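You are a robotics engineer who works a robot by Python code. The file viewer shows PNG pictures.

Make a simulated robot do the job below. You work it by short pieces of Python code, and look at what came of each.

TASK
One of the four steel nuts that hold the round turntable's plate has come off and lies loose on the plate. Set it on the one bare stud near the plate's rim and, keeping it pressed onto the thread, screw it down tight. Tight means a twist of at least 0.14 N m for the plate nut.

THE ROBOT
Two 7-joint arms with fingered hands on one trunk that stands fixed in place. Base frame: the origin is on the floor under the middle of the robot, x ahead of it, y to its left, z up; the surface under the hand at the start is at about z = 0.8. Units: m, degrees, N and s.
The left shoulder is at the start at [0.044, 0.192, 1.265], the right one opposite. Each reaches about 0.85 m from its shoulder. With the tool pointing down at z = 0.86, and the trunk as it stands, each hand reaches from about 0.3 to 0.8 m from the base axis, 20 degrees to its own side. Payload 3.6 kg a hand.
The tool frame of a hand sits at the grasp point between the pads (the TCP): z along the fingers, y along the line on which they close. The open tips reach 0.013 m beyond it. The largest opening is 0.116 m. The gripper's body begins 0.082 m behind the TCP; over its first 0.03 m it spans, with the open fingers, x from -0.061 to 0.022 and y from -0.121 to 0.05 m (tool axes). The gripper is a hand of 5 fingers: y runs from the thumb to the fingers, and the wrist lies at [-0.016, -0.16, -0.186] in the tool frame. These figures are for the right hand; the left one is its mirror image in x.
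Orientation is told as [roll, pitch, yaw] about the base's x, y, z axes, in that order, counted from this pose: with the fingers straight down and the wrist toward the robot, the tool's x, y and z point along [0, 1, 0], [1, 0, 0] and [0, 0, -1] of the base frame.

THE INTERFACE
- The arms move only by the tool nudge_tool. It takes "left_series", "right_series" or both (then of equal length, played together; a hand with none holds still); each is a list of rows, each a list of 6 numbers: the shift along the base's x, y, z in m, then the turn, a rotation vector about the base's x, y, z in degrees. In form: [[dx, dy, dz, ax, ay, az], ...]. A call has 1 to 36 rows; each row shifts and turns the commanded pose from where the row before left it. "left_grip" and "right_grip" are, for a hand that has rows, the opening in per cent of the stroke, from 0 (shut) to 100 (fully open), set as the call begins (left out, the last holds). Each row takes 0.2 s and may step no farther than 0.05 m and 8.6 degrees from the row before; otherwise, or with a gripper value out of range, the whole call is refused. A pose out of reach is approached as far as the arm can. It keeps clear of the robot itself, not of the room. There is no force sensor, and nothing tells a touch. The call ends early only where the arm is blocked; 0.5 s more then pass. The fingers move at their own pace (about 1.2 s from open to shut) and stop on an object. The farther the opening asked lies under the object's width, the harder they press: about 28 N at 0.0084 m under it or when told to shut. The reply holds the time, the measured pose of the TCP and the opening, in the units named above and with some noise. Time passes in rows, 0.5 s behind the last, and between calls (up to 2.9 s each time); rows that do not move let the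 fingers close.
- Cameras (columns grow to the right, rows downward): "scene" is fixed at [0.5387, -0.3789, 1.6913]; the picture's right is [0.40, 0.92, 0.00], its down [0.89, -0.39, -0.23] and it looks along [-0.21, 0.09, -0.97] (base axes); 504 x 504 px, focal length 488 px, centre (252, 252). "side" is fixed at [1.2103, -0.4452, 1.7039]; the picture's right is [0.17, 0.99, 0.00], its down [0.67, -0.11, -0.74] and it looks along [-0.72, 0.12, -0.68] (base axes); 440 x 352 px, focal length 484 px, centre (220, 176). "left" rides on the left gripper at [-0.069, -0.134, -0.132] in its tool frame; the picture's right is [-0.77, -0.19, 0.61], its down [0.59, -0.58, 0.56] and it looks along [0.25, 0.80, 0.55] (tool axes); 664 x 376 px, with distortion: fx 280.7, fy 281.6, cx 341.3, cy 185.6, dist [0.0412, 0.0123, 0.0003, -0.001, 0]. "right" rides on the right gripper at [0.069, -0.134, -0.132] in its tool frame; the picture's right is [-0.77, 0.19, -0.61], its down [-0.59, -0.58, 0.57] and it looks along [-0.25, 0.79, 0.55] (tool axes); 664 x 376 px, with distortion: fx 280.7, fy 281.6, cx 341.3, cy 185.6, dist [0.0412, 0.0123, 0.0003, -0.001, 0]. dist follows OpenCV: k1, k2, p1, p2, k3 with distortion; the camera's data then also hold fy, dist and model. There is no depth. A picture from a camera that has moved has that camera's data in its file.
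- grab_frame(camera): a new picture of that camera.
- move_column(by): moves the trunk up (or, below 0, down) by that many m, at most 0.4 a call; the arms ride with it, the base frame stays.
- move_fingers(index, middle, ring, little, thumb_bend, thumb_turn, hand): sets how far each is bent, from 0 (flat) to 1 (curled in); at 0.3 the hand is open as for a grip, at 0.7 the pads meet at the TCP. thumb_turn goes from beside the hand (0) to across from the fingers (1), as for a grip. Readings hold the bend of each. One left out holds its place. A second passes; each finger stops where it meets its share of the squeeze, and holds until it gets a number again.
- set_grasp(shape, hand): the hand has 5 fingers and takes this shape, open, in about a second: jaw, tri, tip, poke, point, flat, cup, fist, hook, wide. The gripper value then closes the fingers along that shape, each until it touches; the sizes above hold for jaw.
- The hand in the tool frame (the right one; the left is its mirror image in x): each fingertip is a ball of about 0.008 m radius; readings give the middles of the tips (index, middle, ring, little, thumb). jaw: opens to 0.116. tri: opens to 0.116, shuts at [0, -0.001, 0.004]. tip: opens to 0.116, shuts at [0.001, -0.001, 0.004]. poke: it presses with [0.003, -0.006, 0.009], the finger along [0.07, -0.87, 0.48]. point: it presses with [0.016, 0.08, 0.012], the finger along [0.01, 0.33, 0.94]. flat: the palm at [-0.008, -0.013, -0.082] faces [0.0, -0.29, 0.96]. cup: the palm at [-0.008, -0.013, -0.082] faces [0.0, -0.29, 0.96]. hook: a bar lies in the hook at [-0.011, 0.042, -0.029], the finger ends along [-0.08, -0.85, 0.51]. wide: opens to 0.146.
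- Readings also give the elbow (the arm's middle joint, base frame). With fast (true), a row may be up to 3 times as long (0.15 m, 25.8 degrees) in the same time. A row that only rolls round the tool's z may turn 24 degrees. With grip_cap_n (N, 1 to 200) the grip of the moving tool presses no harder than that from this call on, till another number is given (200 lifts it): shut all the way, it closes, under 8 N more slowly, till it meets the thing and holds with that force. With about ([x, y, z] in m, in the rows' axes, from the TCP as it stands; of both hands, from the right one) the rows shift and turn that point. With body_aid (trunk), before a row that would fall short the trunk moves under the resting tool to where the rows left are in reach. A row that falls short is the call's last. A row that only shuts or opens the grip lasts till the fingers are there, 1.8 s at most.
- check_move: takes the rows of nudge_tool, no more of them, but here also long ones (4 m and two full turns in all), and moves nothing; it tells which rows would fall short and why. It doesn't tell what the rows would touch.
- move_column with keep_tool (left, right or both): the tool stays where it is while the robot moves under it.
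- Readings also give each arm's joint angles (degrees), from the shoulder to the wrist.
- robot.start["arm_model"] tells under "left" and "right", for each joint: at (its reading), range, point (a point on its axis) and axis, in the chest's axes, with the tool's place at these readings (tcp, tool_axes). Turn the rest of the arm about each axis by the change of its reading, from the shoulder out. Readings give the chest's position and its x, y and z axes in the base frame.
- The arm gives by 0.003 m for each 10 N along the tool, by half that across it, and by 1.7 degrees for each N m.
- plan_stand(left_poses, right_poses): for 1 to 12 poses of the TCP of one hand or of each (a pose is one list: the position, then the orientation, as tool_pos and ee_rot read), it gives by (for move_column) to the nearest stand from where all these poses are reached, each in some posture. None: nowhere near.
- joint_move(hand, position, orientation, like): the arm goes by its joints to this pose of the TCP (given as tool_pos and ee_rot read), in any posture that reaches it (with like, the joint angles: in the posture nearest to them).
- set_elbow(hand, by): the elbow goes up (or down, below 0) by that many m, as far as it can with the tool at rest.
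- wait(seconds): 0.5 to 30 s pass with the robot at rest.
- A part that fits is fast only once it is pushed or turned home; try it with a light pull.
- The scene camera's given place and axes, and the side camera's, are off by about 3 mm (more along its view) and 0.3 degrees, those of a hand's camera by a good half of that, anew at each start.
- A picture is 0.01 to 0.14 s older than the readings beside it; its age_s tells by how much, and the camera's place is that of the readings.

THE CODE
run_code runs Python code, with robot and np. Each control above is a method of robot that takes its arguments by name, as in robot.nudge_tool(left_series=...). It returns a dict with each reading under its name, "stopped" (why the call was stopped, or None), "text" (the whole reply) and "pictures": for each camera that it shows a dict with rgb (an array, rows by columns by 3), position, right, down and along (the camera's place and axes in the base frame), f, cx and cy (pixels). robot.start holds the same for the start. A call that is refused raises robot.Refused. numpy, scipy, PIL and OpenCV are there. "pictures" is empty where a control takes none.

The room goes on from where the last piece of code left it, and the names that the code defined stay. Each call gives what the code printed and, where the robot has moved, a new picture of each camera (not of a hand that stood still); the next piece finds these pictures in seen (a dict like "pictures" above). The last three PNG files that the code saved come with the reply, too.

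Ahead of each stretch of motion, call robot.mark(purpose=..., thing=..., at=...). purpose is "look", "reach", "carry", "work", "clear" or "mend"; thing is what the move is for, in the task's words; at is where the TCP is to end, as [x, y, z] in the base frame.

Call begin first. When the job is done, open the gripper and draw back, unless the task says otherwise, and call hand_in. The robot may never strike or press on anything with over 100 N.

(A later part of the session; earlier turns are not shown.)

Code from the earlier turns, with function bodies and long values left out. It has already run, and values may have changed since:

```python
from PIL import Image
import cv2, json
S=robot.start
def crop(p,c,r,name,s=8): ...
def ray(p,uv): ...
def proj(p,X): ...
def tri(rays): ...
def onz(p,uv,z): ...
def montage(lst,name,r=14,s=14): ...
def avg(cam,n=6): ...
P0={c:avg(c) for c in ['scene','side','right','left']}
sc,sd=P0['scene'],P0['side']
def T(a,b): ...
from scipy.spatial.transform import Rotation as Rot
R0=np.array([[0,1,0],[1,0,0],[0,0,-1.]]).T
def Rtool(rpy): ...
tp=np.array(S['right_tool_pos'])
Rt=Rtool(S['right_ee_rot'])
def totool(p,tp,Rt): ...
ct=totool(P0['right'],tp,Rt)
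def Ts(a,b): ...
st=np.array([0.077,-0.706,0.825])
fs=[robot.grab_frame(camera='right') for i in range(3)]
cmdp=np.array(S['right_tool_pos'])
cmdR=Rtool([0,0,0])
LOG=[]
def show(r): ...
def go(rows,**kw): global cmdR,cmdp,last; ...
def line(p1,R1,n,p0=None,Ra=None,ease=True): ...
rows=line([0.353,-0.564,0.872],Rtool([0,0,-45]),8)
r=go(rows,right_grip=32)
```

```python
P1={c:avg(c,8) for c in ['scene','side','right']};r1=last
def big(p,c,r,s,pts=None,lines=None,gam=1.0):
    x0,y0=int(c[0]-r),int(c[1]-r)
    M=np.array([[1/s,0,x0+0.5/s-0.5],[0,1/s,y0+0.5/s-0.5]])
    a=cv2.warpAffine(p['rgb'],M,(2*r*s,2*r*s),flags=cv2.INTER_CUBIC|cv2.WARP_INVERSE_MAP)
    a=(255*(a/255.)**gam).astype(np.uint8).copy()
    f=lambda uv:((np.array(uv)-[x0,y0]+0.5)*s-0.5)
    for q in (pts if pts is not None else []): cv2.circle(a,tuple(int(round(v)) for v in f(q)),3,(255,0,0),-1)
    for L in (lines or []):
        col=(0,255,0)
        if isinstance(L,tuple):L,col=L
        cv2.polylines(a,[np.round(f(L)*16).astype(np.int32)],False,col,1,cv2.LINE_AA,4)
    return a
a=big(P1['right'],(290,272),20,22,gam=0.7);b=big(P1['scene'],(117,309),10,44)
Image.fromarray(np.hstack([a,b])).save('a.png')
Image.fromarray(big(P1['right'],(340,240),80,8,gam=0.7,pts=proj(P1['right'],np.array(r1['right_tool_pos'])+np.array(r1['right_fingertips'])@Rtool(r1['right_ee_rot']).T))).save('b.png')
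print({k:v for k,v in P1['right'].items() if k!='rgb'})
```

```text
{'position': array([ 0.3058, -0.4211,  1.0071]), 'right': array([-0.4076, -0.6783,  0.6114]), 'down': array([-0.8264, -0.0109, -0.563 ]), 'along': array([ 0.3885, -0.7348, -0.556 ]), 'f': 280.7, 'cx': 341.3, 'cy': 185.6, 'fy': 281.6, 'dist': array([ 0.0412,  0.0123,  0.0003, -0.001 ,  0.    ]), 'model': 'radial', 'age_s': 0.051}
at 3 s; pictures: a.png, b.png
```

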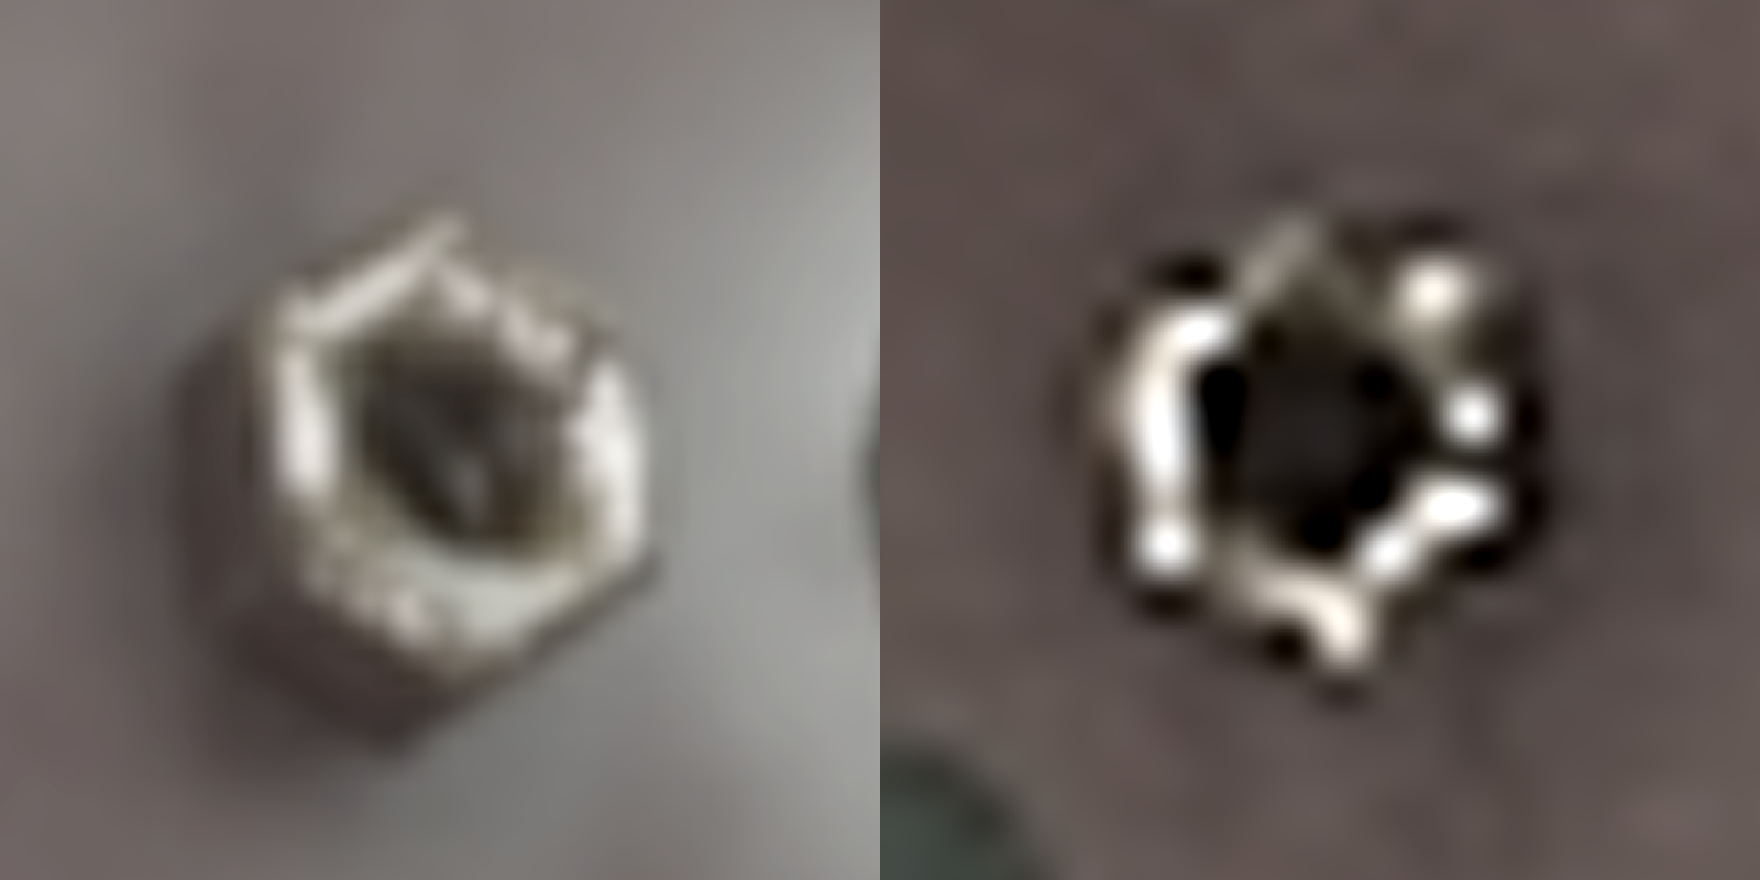

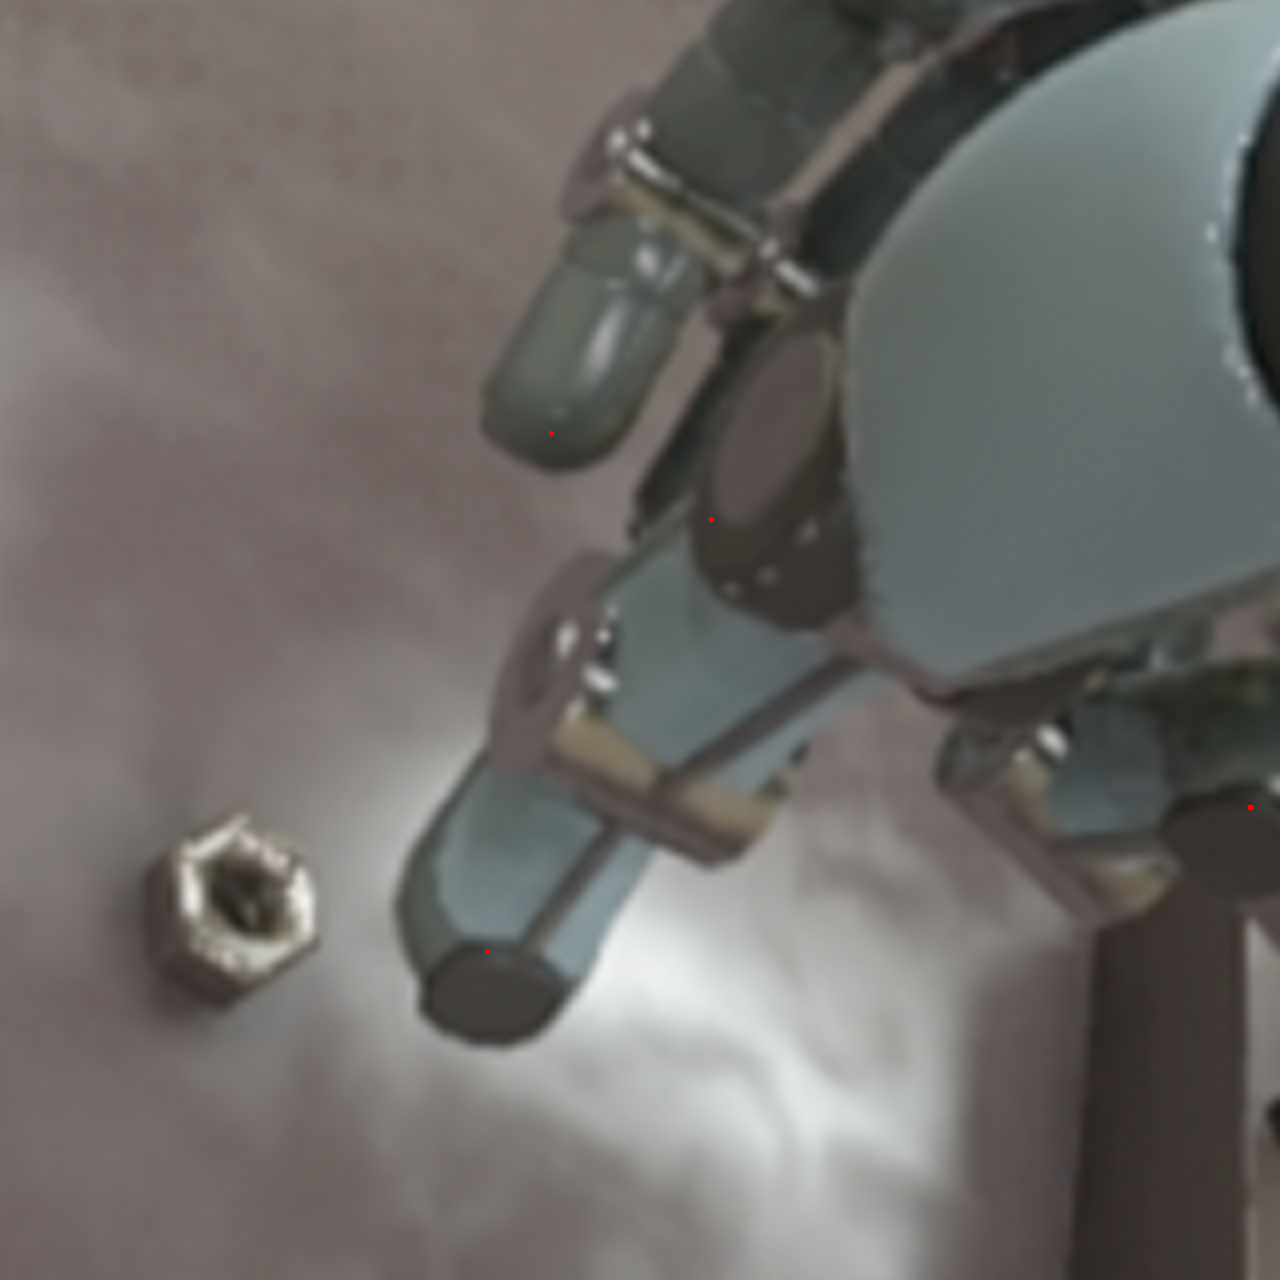

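```python
def region(p,x0,y0,x1,y1,s,gam=0.65,grid=10,pts=None):
    M=np.array([[1/s,0,x0+0.5/s-0.5],[0,1/s,y0+0.5/s-0.5]])
    a=cv2.warpAffine(p['rgb'],M,((x1-x0)*s,(y1-y0)*s),flags=cv2.INTER_CUBIC|cv2.WARP_INVERSE_MAP)
    a=(255*(a/255.)**gam).astype(np.uint8).copy()
    for q in (pts if pts is not None else []): cv2.circle(a,tuple(int(round(v)) for v in ((np.array(q)-[x0,y0]+0.5)*s-0.5)),2,(255,0,0),-1)
    return a
Image.fromarray(region(P0['right'],200,0,520,376,4)).save('a.png')
Image.fromarray(region(P1['right'],180,0,520,376,4)).save('b.png')
L=dict(P0['left']);M=np.array([[-1,0,682.6],[0,1,0]]);L['rgb']=cv2.warpAffine(L['rgb'],M,(664,376))
Image.fromarray(np.hstack([region(P0['right'],280,110,470,376,4),region(L,280,110,470,376,4)])).save('c.png')
```

```text
at 3 s; pictures: a.png, b.png, c.png
```

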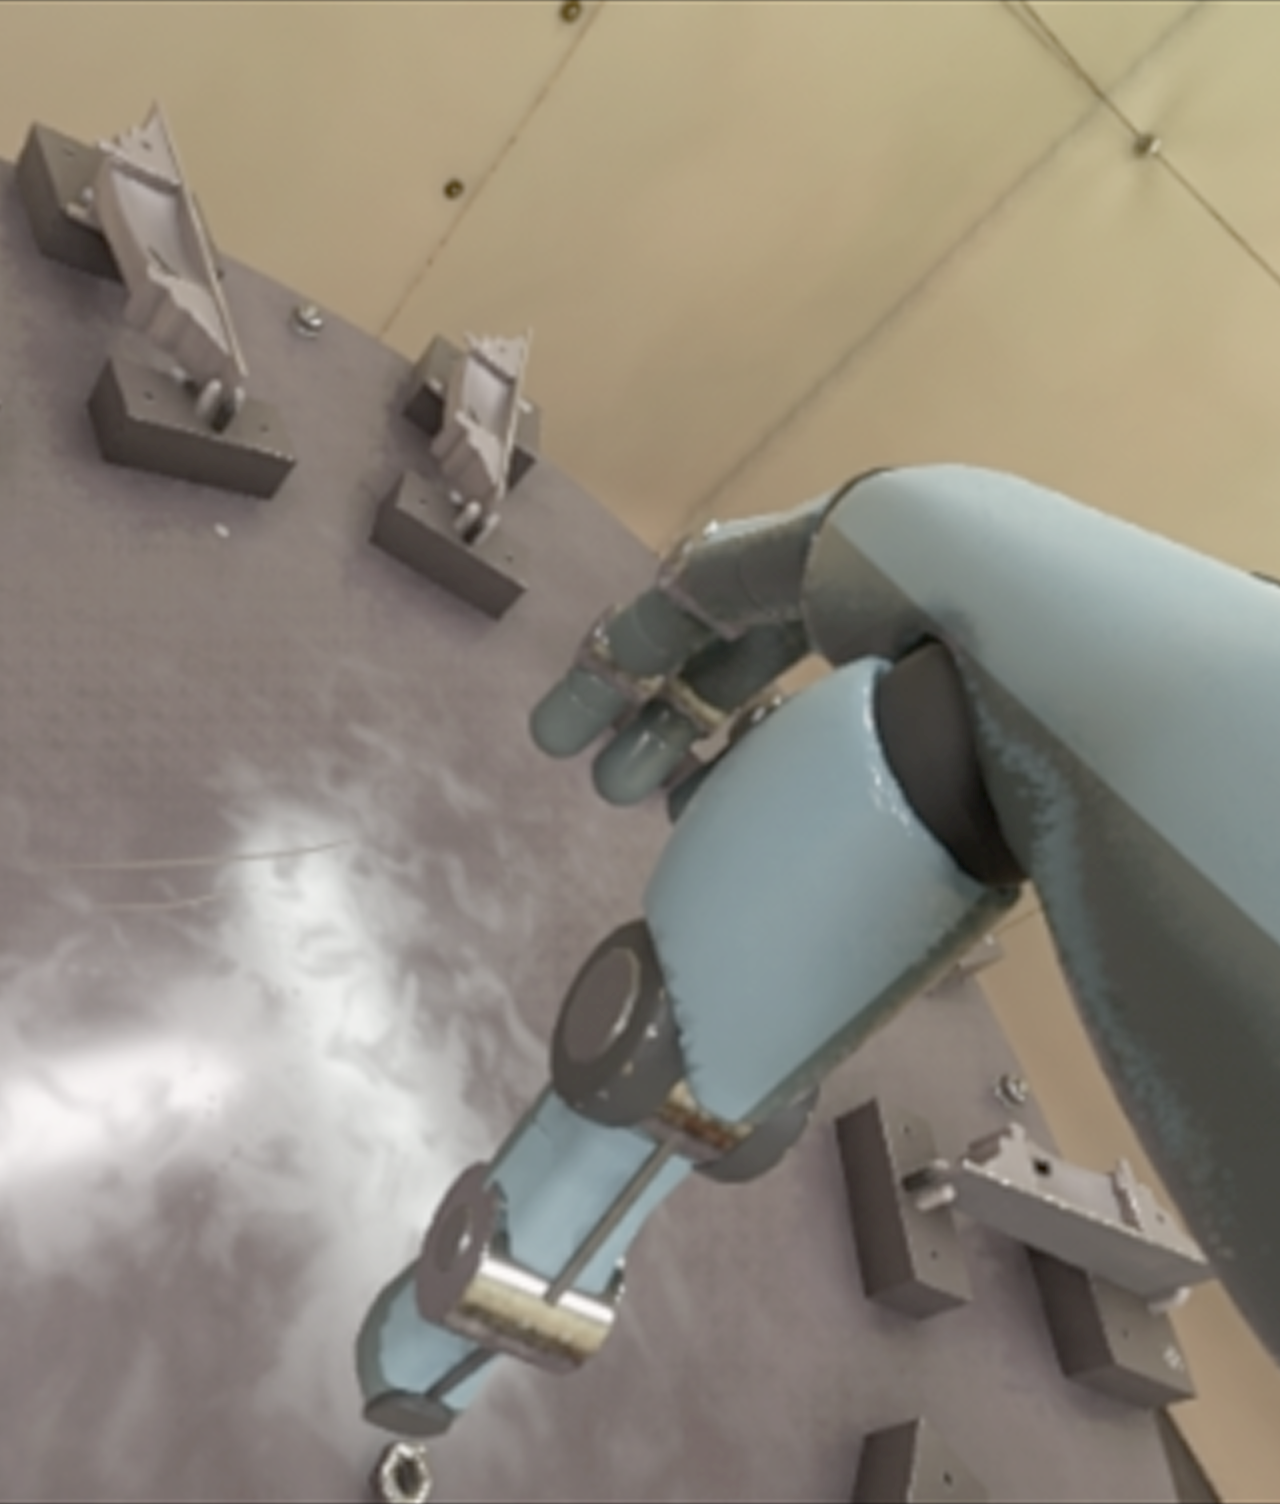

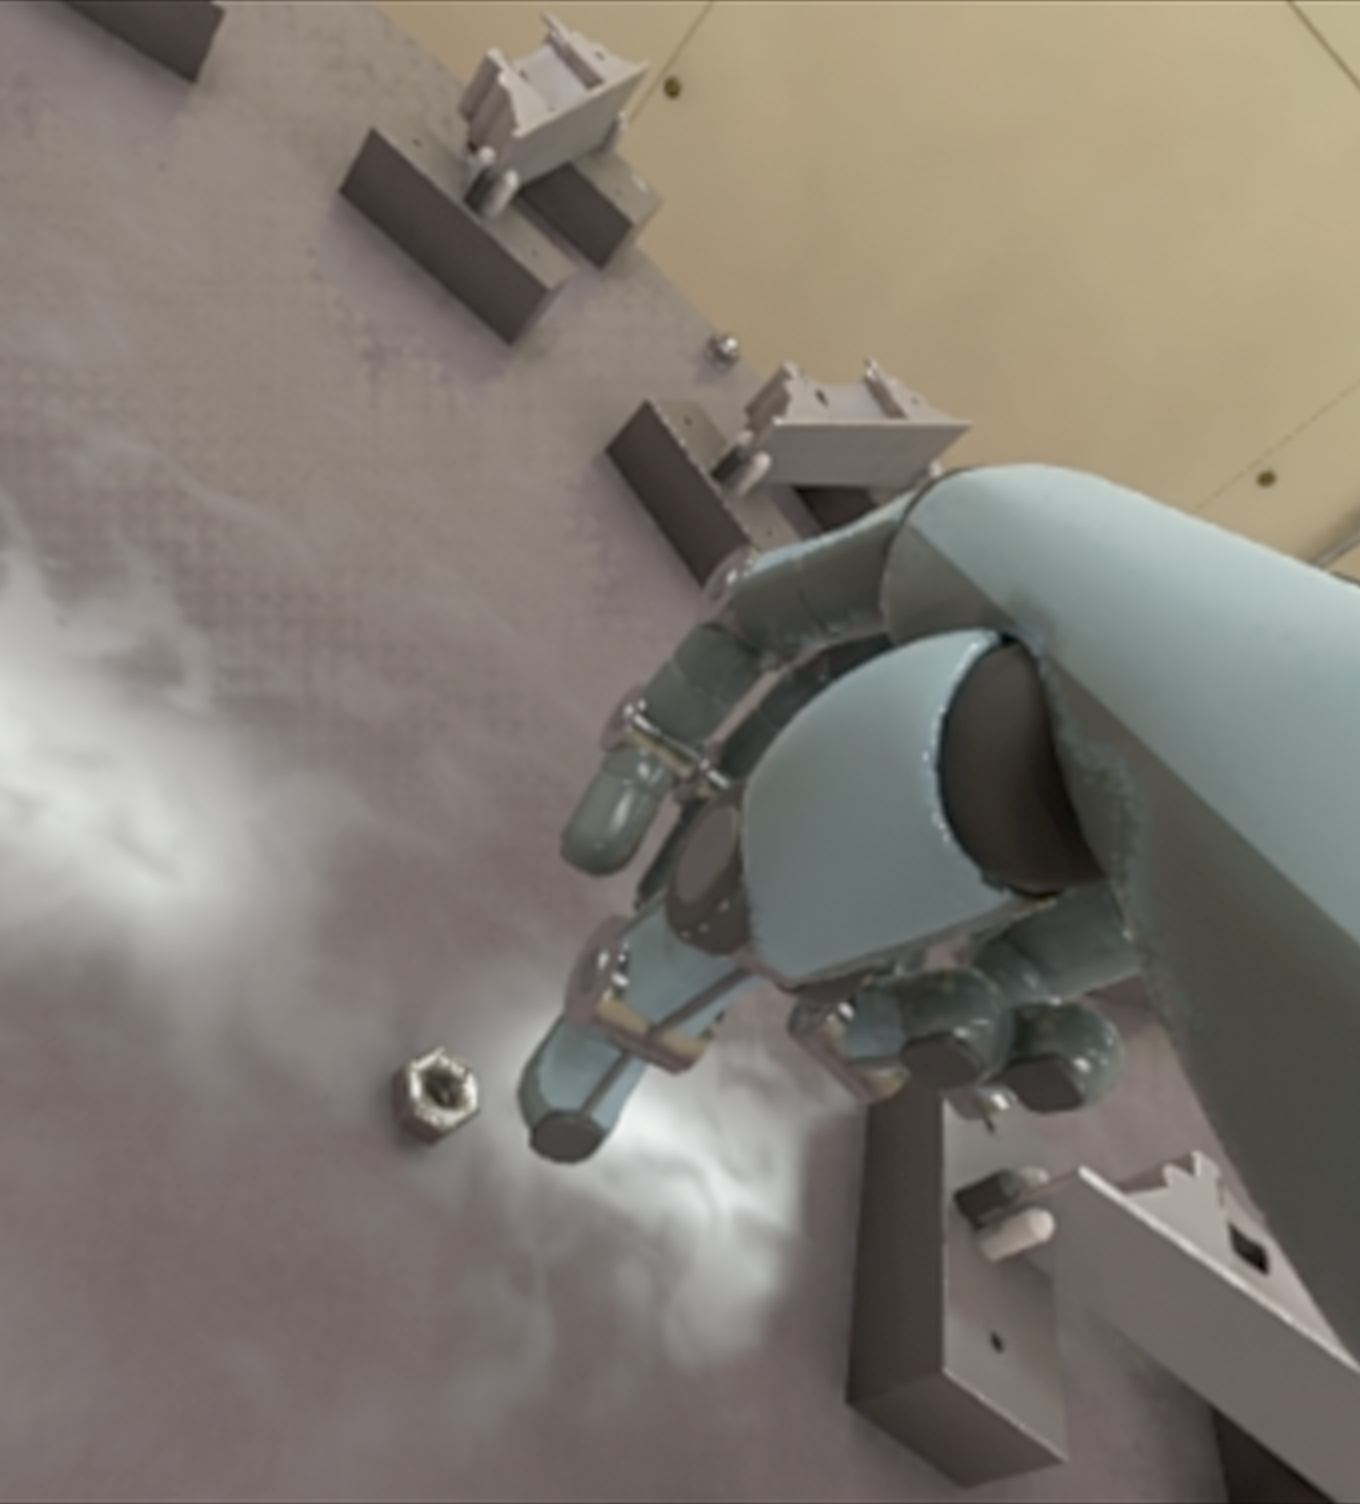

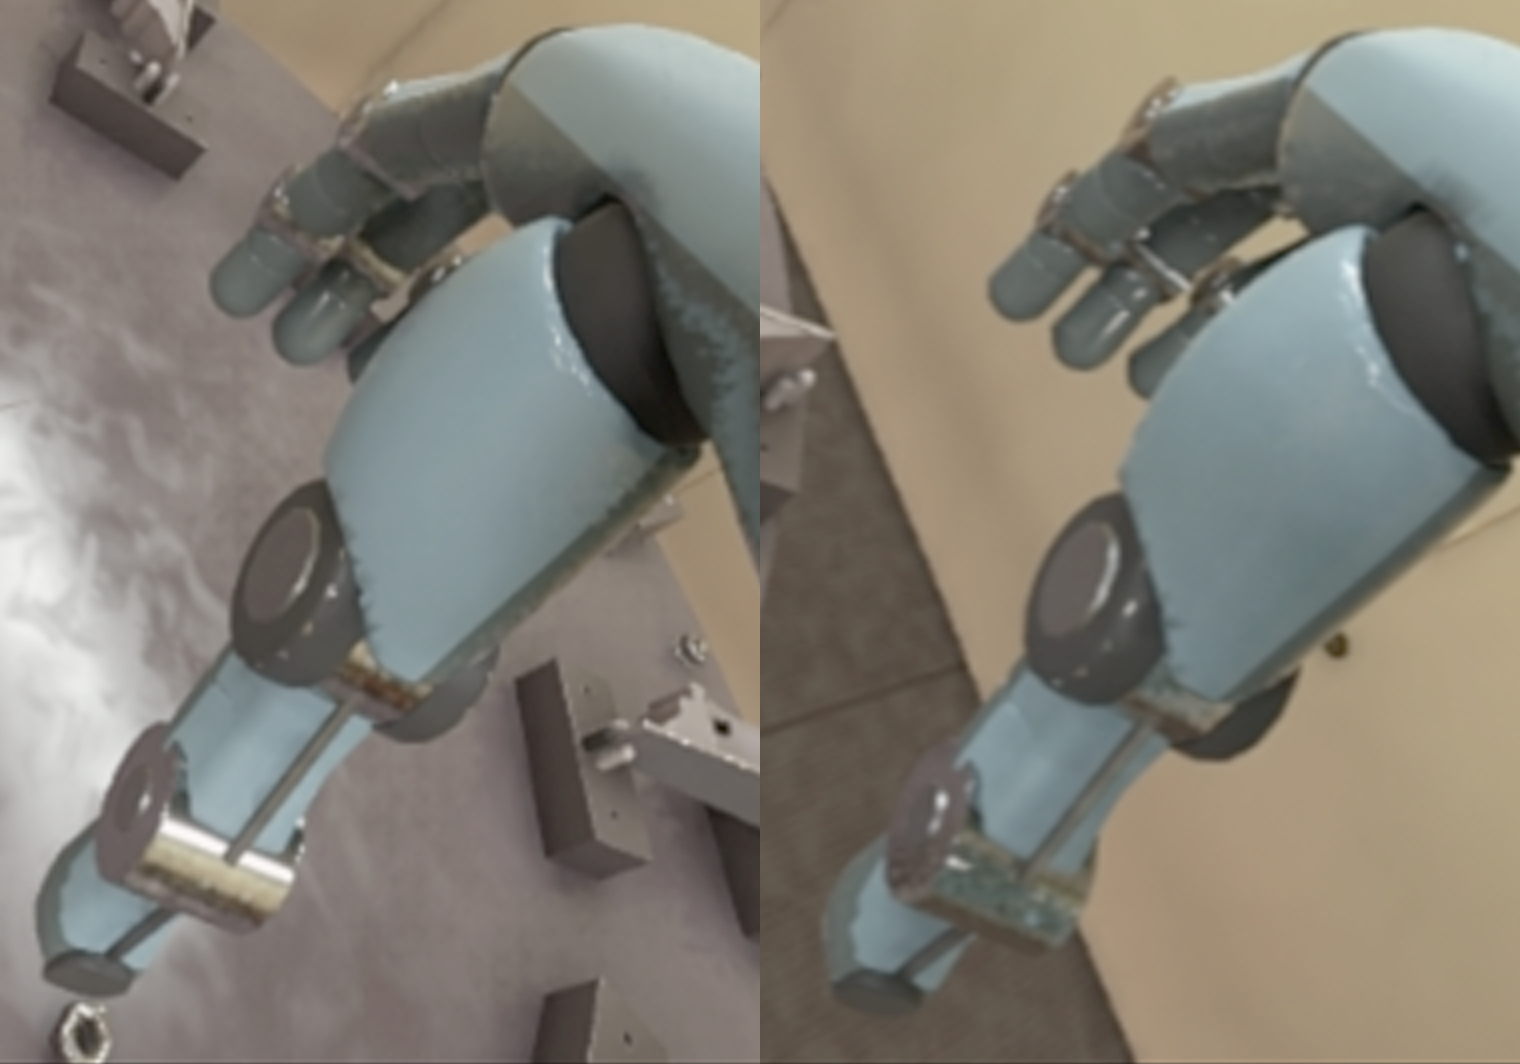

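```python
from scipy.optimize import least_squares
def px(uv,s,x0=0,y0=0): return np.array([(uv[0]+.5)/s-.5+x0,(uv[1]+.5)/s-.5+y0])
V={'sc':(P1['scene'],'scene'),'sd':(P1['side'],'side'),'r0':(P0['right'],'right'),'r1':(P1['right'],'right')}
OBS=[]  # view, name, uv, sigma
def add(v,s,x0,y0,d,sig=0.4):
    for k,uv in d.items(): OBS.append((v,k,px(uv,s,x0,y0),sig))
add('r0',4,200,0,{'T5A':(877,1100),'B5A':(837,1122),'T5B':(915,1277),'B5B':(873,1298),'T5h1':(907,1130),'T5h2':(934,1254),'Xslot5':(1043,1167),'Xn3':(1012,1088),'T4A':(920,1420),'B4A':(868,1437),'T4h1':(948,1478)})
add('r1',4,180,0,{'T5A':(648,402),'B5A':(605,450),'T5B':(752,543),'B5B':(705,585),'T5h1':(688,421),'T5h2':(770,532),'Xslot5':(822,396),'Xn3':(725,348),
  'T3B':(944,1369),'B3B':(849,1400),'T3C':(1065,1461),'B3C':(966,1486),'T3h2':(997,1340)})
add('sc',7,0,110,{'T3B':(370,1182),'B3B':(413,1197),'T3C':(237,1122),'T3h2':(285,1202),'T3h1':(163,1416)})
add('sd',10,0,100,{'T3B':(808,868),'B3B':(830,945),'T3C':(722,803),'T3h2':(724,865),'T3h1':(538,992)})
add('sc',3,0,0,{'T4h2':(26,1097),'T4h1':(26,1208),'T5h2':(67,1373),'T5h1':(122,1469),'T5B':(86,1330),'B5B':(106,1322),'T5A':(166,1468),'B5A':(180,1458),'T4A':(58,1226),'B4A':(79,1222),
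   'T10h1':(1036,997),'T10h2':(1052,1103),'T10h3':(1304,1075),'T11h1':(914,767),'T11h2':(976,848),'T12h2':(794,674),'T9h1':(1033,1273),'T9h2':(991,1377)})
add('sd',3.5,0,0,{'T4h2':(104,788),'T4h1':(66,855),'T5h1':(45,1050),'T10h2':(953,958),'T10h3':(1189,984),'T11h2':(930,775),'T12h2':(812,645),'T9h1':(903,1079),'T9h2':(842,1152)})
add('r1',22,270,252,{'N0':(450,215),'N1':(620,345),'N2':(650,560),'N3':(455,680),'N4':(290,555),'N5':(265,325),'M5':(178,385),'M4':(200,620),'M3':(385,755)},0.6)
add('sc',44,107,299,{'Nc':(1315-880,435)},0.3)
OBS.append(('sd','Nc',px((590-392,198),14,101,200),0.3))
OBS.append(('r0','Nc',px((988-784,210),14,287,354),0.4))
def corr(p,e):
    q=dict(p);C=np.c_[p['right'],p['down'],p['along']]
    u,_,vt=np.linalg.svd(C);C=u@vt
    q['position']=p['position']+C@e[:3];C=C@Rot.from_rotvec(e[3:]).as_matrix()
    q['right'],q['down'],q['along']=C.T;return q
def BA(verbose=True,extra=None):
    names=sorted({o[1] for o in OBS if o[1][0] in 'TBXS'})
    hv=[v for v in V if V[v][1]=='right']
    X0=[]
    for n in names:
        os_=[o for o in OBS if o[1]==n]
        X0.append(tri([ray(V[o[0]][0],o[2]) for o in os_])[0] if len(os_)>1 else onz(V[os_[0][0]][0],os_[0][2],0.83 if n[0]=='T' else 0.8))
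    x0=np.r_[np.zeros(18+6*len(hv)),[0.8,0.03,0.353,-0.564,NA0,0.0092,0.008],np.ravel(X0)]
    k=18+6*len(hv)
    def unpack(x):
        E={'scene':x[:6],'side':x[6:12],'right':x[12:18]}
        cams={v:corr(V[v][0],E[V[v][1]]+(x[18+6*hv.index(v):24+6*hv.index(v)] if v in hv else 0)) for v in V}
        zp,h,nx,ny,na,nr,nh=x[k:k+7]
        pts=dict(zip(names,x[k+7:].reshape(-1,3)))
        pts['Nc']=np.array([nx,ny,zp+nh])
        for i in range(6):
            a=na-i*np.pi/3
            pts['N%d'%i]=np.array([nx+nr*np.cos(a),ny+nr*np.sin(a),zp+nh-0.0005]);pts['M%d'%i]=np.array([nx+nr*np.cos(a),ny+nr*np.sin(a),zp+0.0005])
        return E,cams,pts,x[k:k+7]
    def res(x):
        E,cams,pts,g=unpack(x);r=[]
        for v in V:
            oo=[o for o in OBS if o[0]==v]
            if oo:r.append(((proj(cams[v],np.array([pts[o[1]] for o in oo]))-np.array([o[2] for o in oo]))/np.array([o[3] for o in oo])[:,None]).ravel())
        for c,sg in [('scene',1),('side',1),('right',0.6)]:
            r.append(E[c]/(sg*np.array([.003,.003,.005,.005,.005,.005])))
        for i in range(len(hv)): r.append(x[18+6*i:24+6*i]/np.array([.0003]*3+[.0012]*3))
        r.append([(pts[n][2]-g[0]-(g[1] if n[0]=='T' else 0))/0.0002 for n in names if n[0] in 'TB'])
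        if extra: r.append(extra(E,cams,pts,g))
        return np.concatenate(r)
    s=least_squares(res,x0,x_scale=0.001,loss='soft_l1',f_scale=1.5)
    E,cams,pts,g=unpack(s.x);cov=np.linalg.pinv(s.jac.T@s.jac);sd_=np.sqrt(np.diag(cov))
    if verbose:
        for c in E:print(c,(E[c][:3]*1000).round(1),np.degrees(E[c][3:]).round(2))
        print('sd right',(sd_[12:15]*1000).round(1),np.degrees(sd_[15:18]).round(2))
        print('zp,h,nx,ny,na,nr,nh',g.round(4),np.degrees(g[4]),'sd',sd_[k:k+7].round(4))
        for o in OBS:
            e=proj(cams[o[0]],pts[o[1]])[0]-o[2]
            if np.linalg.norm(e)>0.9:print(o[0],o[1],e.round(1))
    return E,cams,pts,g
d=onz(P1['right'],px((450,215),22,270,252),0.808)-onz(P1['right'],px((455,680),22,270,252),0.808);NA0=np.arctan2(d[1],d[0]);print(np.degrees(NA0),np.linalg.norm(d))
E,cams,pts,g=BA()
```

```text
-21.545952227435965 0.018379325066729162
scene [0.1 0.2 0. ] [-0.19 -0.01 -0.12]
side [-0.1  0.7 -0.3] [ 0.    0.12 -0.14]
right [ 1.   1.6 -2.1] [-0.02  0.07  0.01]
sd right [1.5 1.6 1.6] [0.13 0.13 0.12]
zp,h,nx,ny,na,nr,nh [ 0.8056  0.0294  0.3522 -0.5641 -0.2864  0.0089  0.0074] -16.411289853682597 sd [0.0028 0.0006 0.0013 0.0014 0.0232 0.0002 0.0005]
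r0 B5B [-1.9 -0.4]
r1 T5B [3.  4.4]
r1 B5B [3.2 6.2]
sc T5A [-1.3 -0.9]
r1 N3 [ 0.9 -0. ]
at 3 s; pictures: none, as the robot has not moved
```

```python
r=go(line([0.3525,-0.5643,0.825],Rtool([0,0,-45.5]),5));show(r)
P2={c:avg(c,8) for c in ['right']};r2=r
def tipsW(r): return np.array(r['right_tool_pos'])+np.array(r['right_fingertips'])@Rtool(r['right_ee_rot']).T
c2=corr(P2['right'],E['right'])
hexl=[proj(c2,np.array([pts['%s%d'%(k,i%6)] for i in range(7)])) for k in 'NM']
Image.fromarray(big(P2['right'],(330,245),50,14,gam=0.7,pts=proj(c2,tipsW(r)),lines=hexl)).save('a.png')
```

```text
t 4.7 stopped None
  right_tool_pos [0.3526, -0.5641, 0.825]
  right_ee_rot [-0.1, 0.3, -45.2]
  right_gripper_width 0.0381
  right_bend [0.57, 0.57, 0.95, 0.96, 0.57, 1.0]
  right_fingertips [[0.0088, 0.0259, 0.0051], [-0.0101, 0.028, 0.0038], [-0.0258, -0.0266, -0.0507], [-0.0365, -0.028, -0.0596], [0.0, -0.0286, 0.0047]]
  right_joint angles [-21.0, 45.5, 11.4, 102.9, 9.7, -51.3, 56.0]
  right_elbow [-0.0555, -0.4193, 1.0602]
  chest position [0.0154, -0.0008, 1.2642]
at 5 s; pictures: scene, right, side, a.png
```

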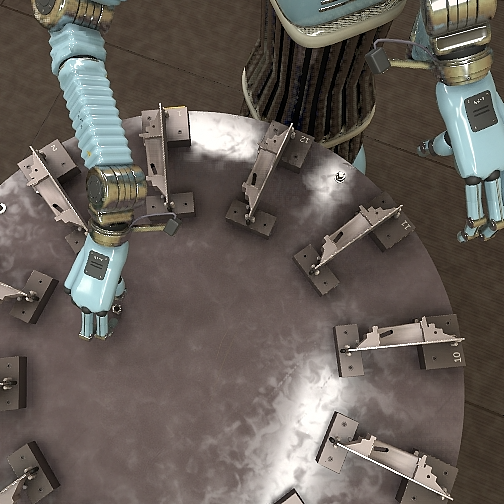

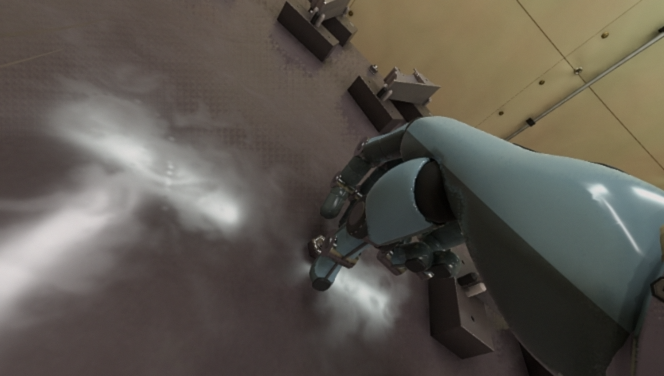

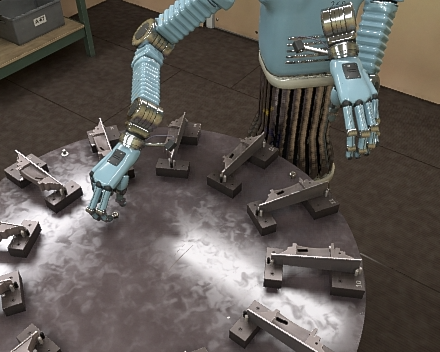

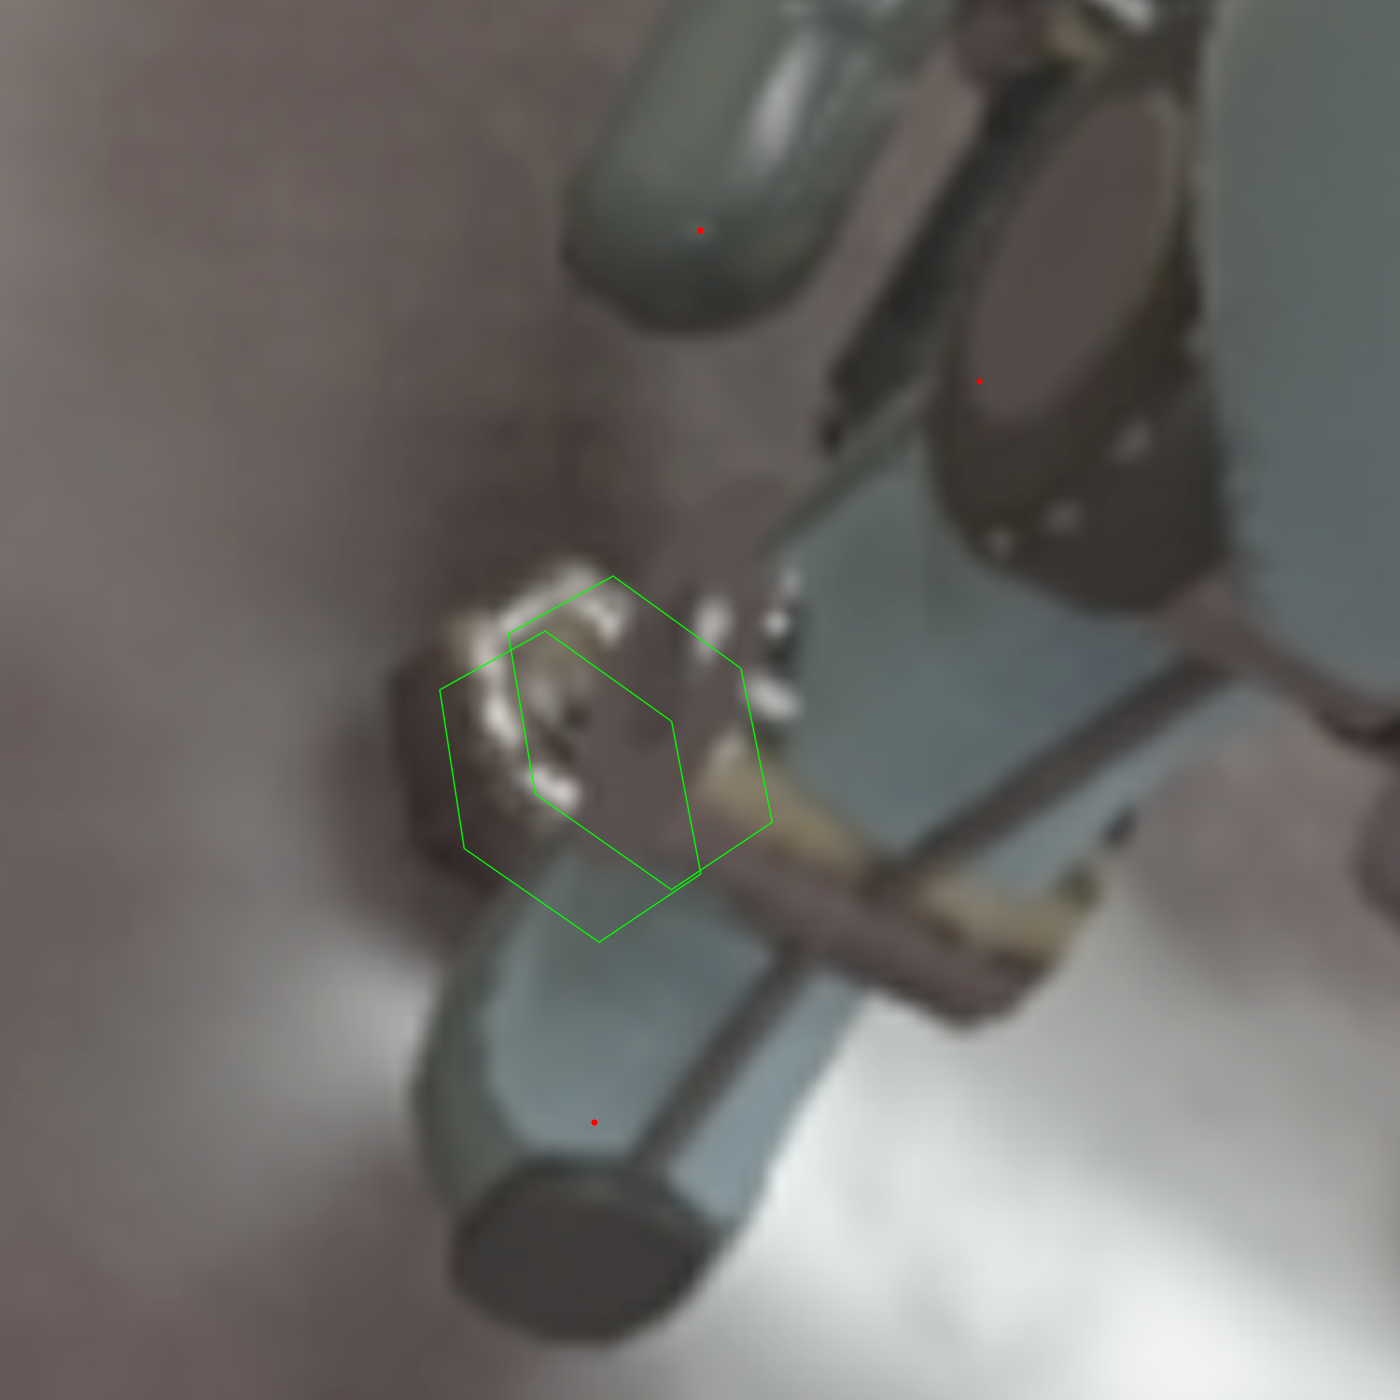

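```python
Image.fromarray(region(P2['right'],240,0,520,376,4,pts=proj(c2,np.array([pts[k] for k in pts if k[0] in 'TBX'])))).save('a.png')
Image.fromarray(region(P1['right'],180,0,520,376,4,pts=proj(cams['r1'],np.array([pts[k] for k in pts if k[0] in 'TBX'])))).save('b.png')
for p,r in [(P1['right'],r1),(P2['right'],r2),(P0['right'],S)]:
    q=totool(p,np.array(r['right_tool_pos']),Rtool(r['right_ee_rot']));print(q['position'].round(4),q['along'].round(4),q['right'].round(4))
```

```text
Traceback (most recent call last):
  File "code10", line 2, in <module>
    Image.fromarray(region(P2['right'],240,0,520,376,4,pts=proj(c2,np.array([pts[k] for k in pts if k[0] in 'TBX'])))).save('a.png')
                    ~~~~~~^^^^^^^^^^^^^^^^^^^^^^^^^^^^^^^^^^^^^^^^^^^^^^^^^^^^^^^^^^^^^^^^^^^^^^^^^^^^^^^^^^^^^^^^^^^
  File "code7", line 6, in region
    for q in (pts if pts is not None else []): cv2.circle(a,tuple(int(round(v)) for v in ((np.array(q)-[x0,y0]+0.5)*s-0.5)),2,(255,0,0),-1)
                                               ~~~~~~~~~~^^^^^^^^^^^^^^^^^^^^^^^^^^^^^^^^^^^^^^^^^^^^^^^^^^^^^^^^^^^^^^^^^^^^^^^^^^^^^^^^^^
cv2.error: OpenCV(4.12.0) :-1: error: (-5:Bad argument) in function 'circle'
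> Overload resolution failed:
>  - Can't parse 'center'. Sequence item with index 0 has a wrong type
>  - Can't parse 'center'. Sequence item with index 0 has a wrong type
at 5 s; pictures: none, as the robot has not moved
```

```python
def vis(c,X):
    u=proj(c,np.array(X));return u[(np.abs(u)<2000).all(1)]
Image.fromarray(region(P2['right'],240,0,520,376,4,pts=vis(c2,[pts[k] for k in pts if k[0] in 'TBX']))).save('a.png')
Image.fromarray(region(P1['right'],180,0,520,376,4,pts=vis(cams['r1'],[pts[k] for k in pts if k[0] in 'TBX']))).save('b.png')
for p,r in [(P1['right'],r1),(P2['right'],r2),(P0['right'],S)]:
    q=totool(p,np.array(r['right_tool_pos']),Rtool(r['right_ee_rot']));print(q['position'].round(4),q['along'].round(4),q['right'].round(4))
```

```text
[ 0.0685 -0.1338 -0.1346] [-0.249   0.7949  0.5532] [-0.7688  0.1853 -0.6121]
[ 0.069  -0.1334 -0.1323] [-0.2471  0.7955  0.5532] [-0.77    0.1855 -0.6105]
[ 0.0687 -0.1336 -0.1335] [-0.2461  0.7947  0.5548] [-0.7689  0.1884 -0.6112]
at 5 s; pictures: a.png, b.png
```

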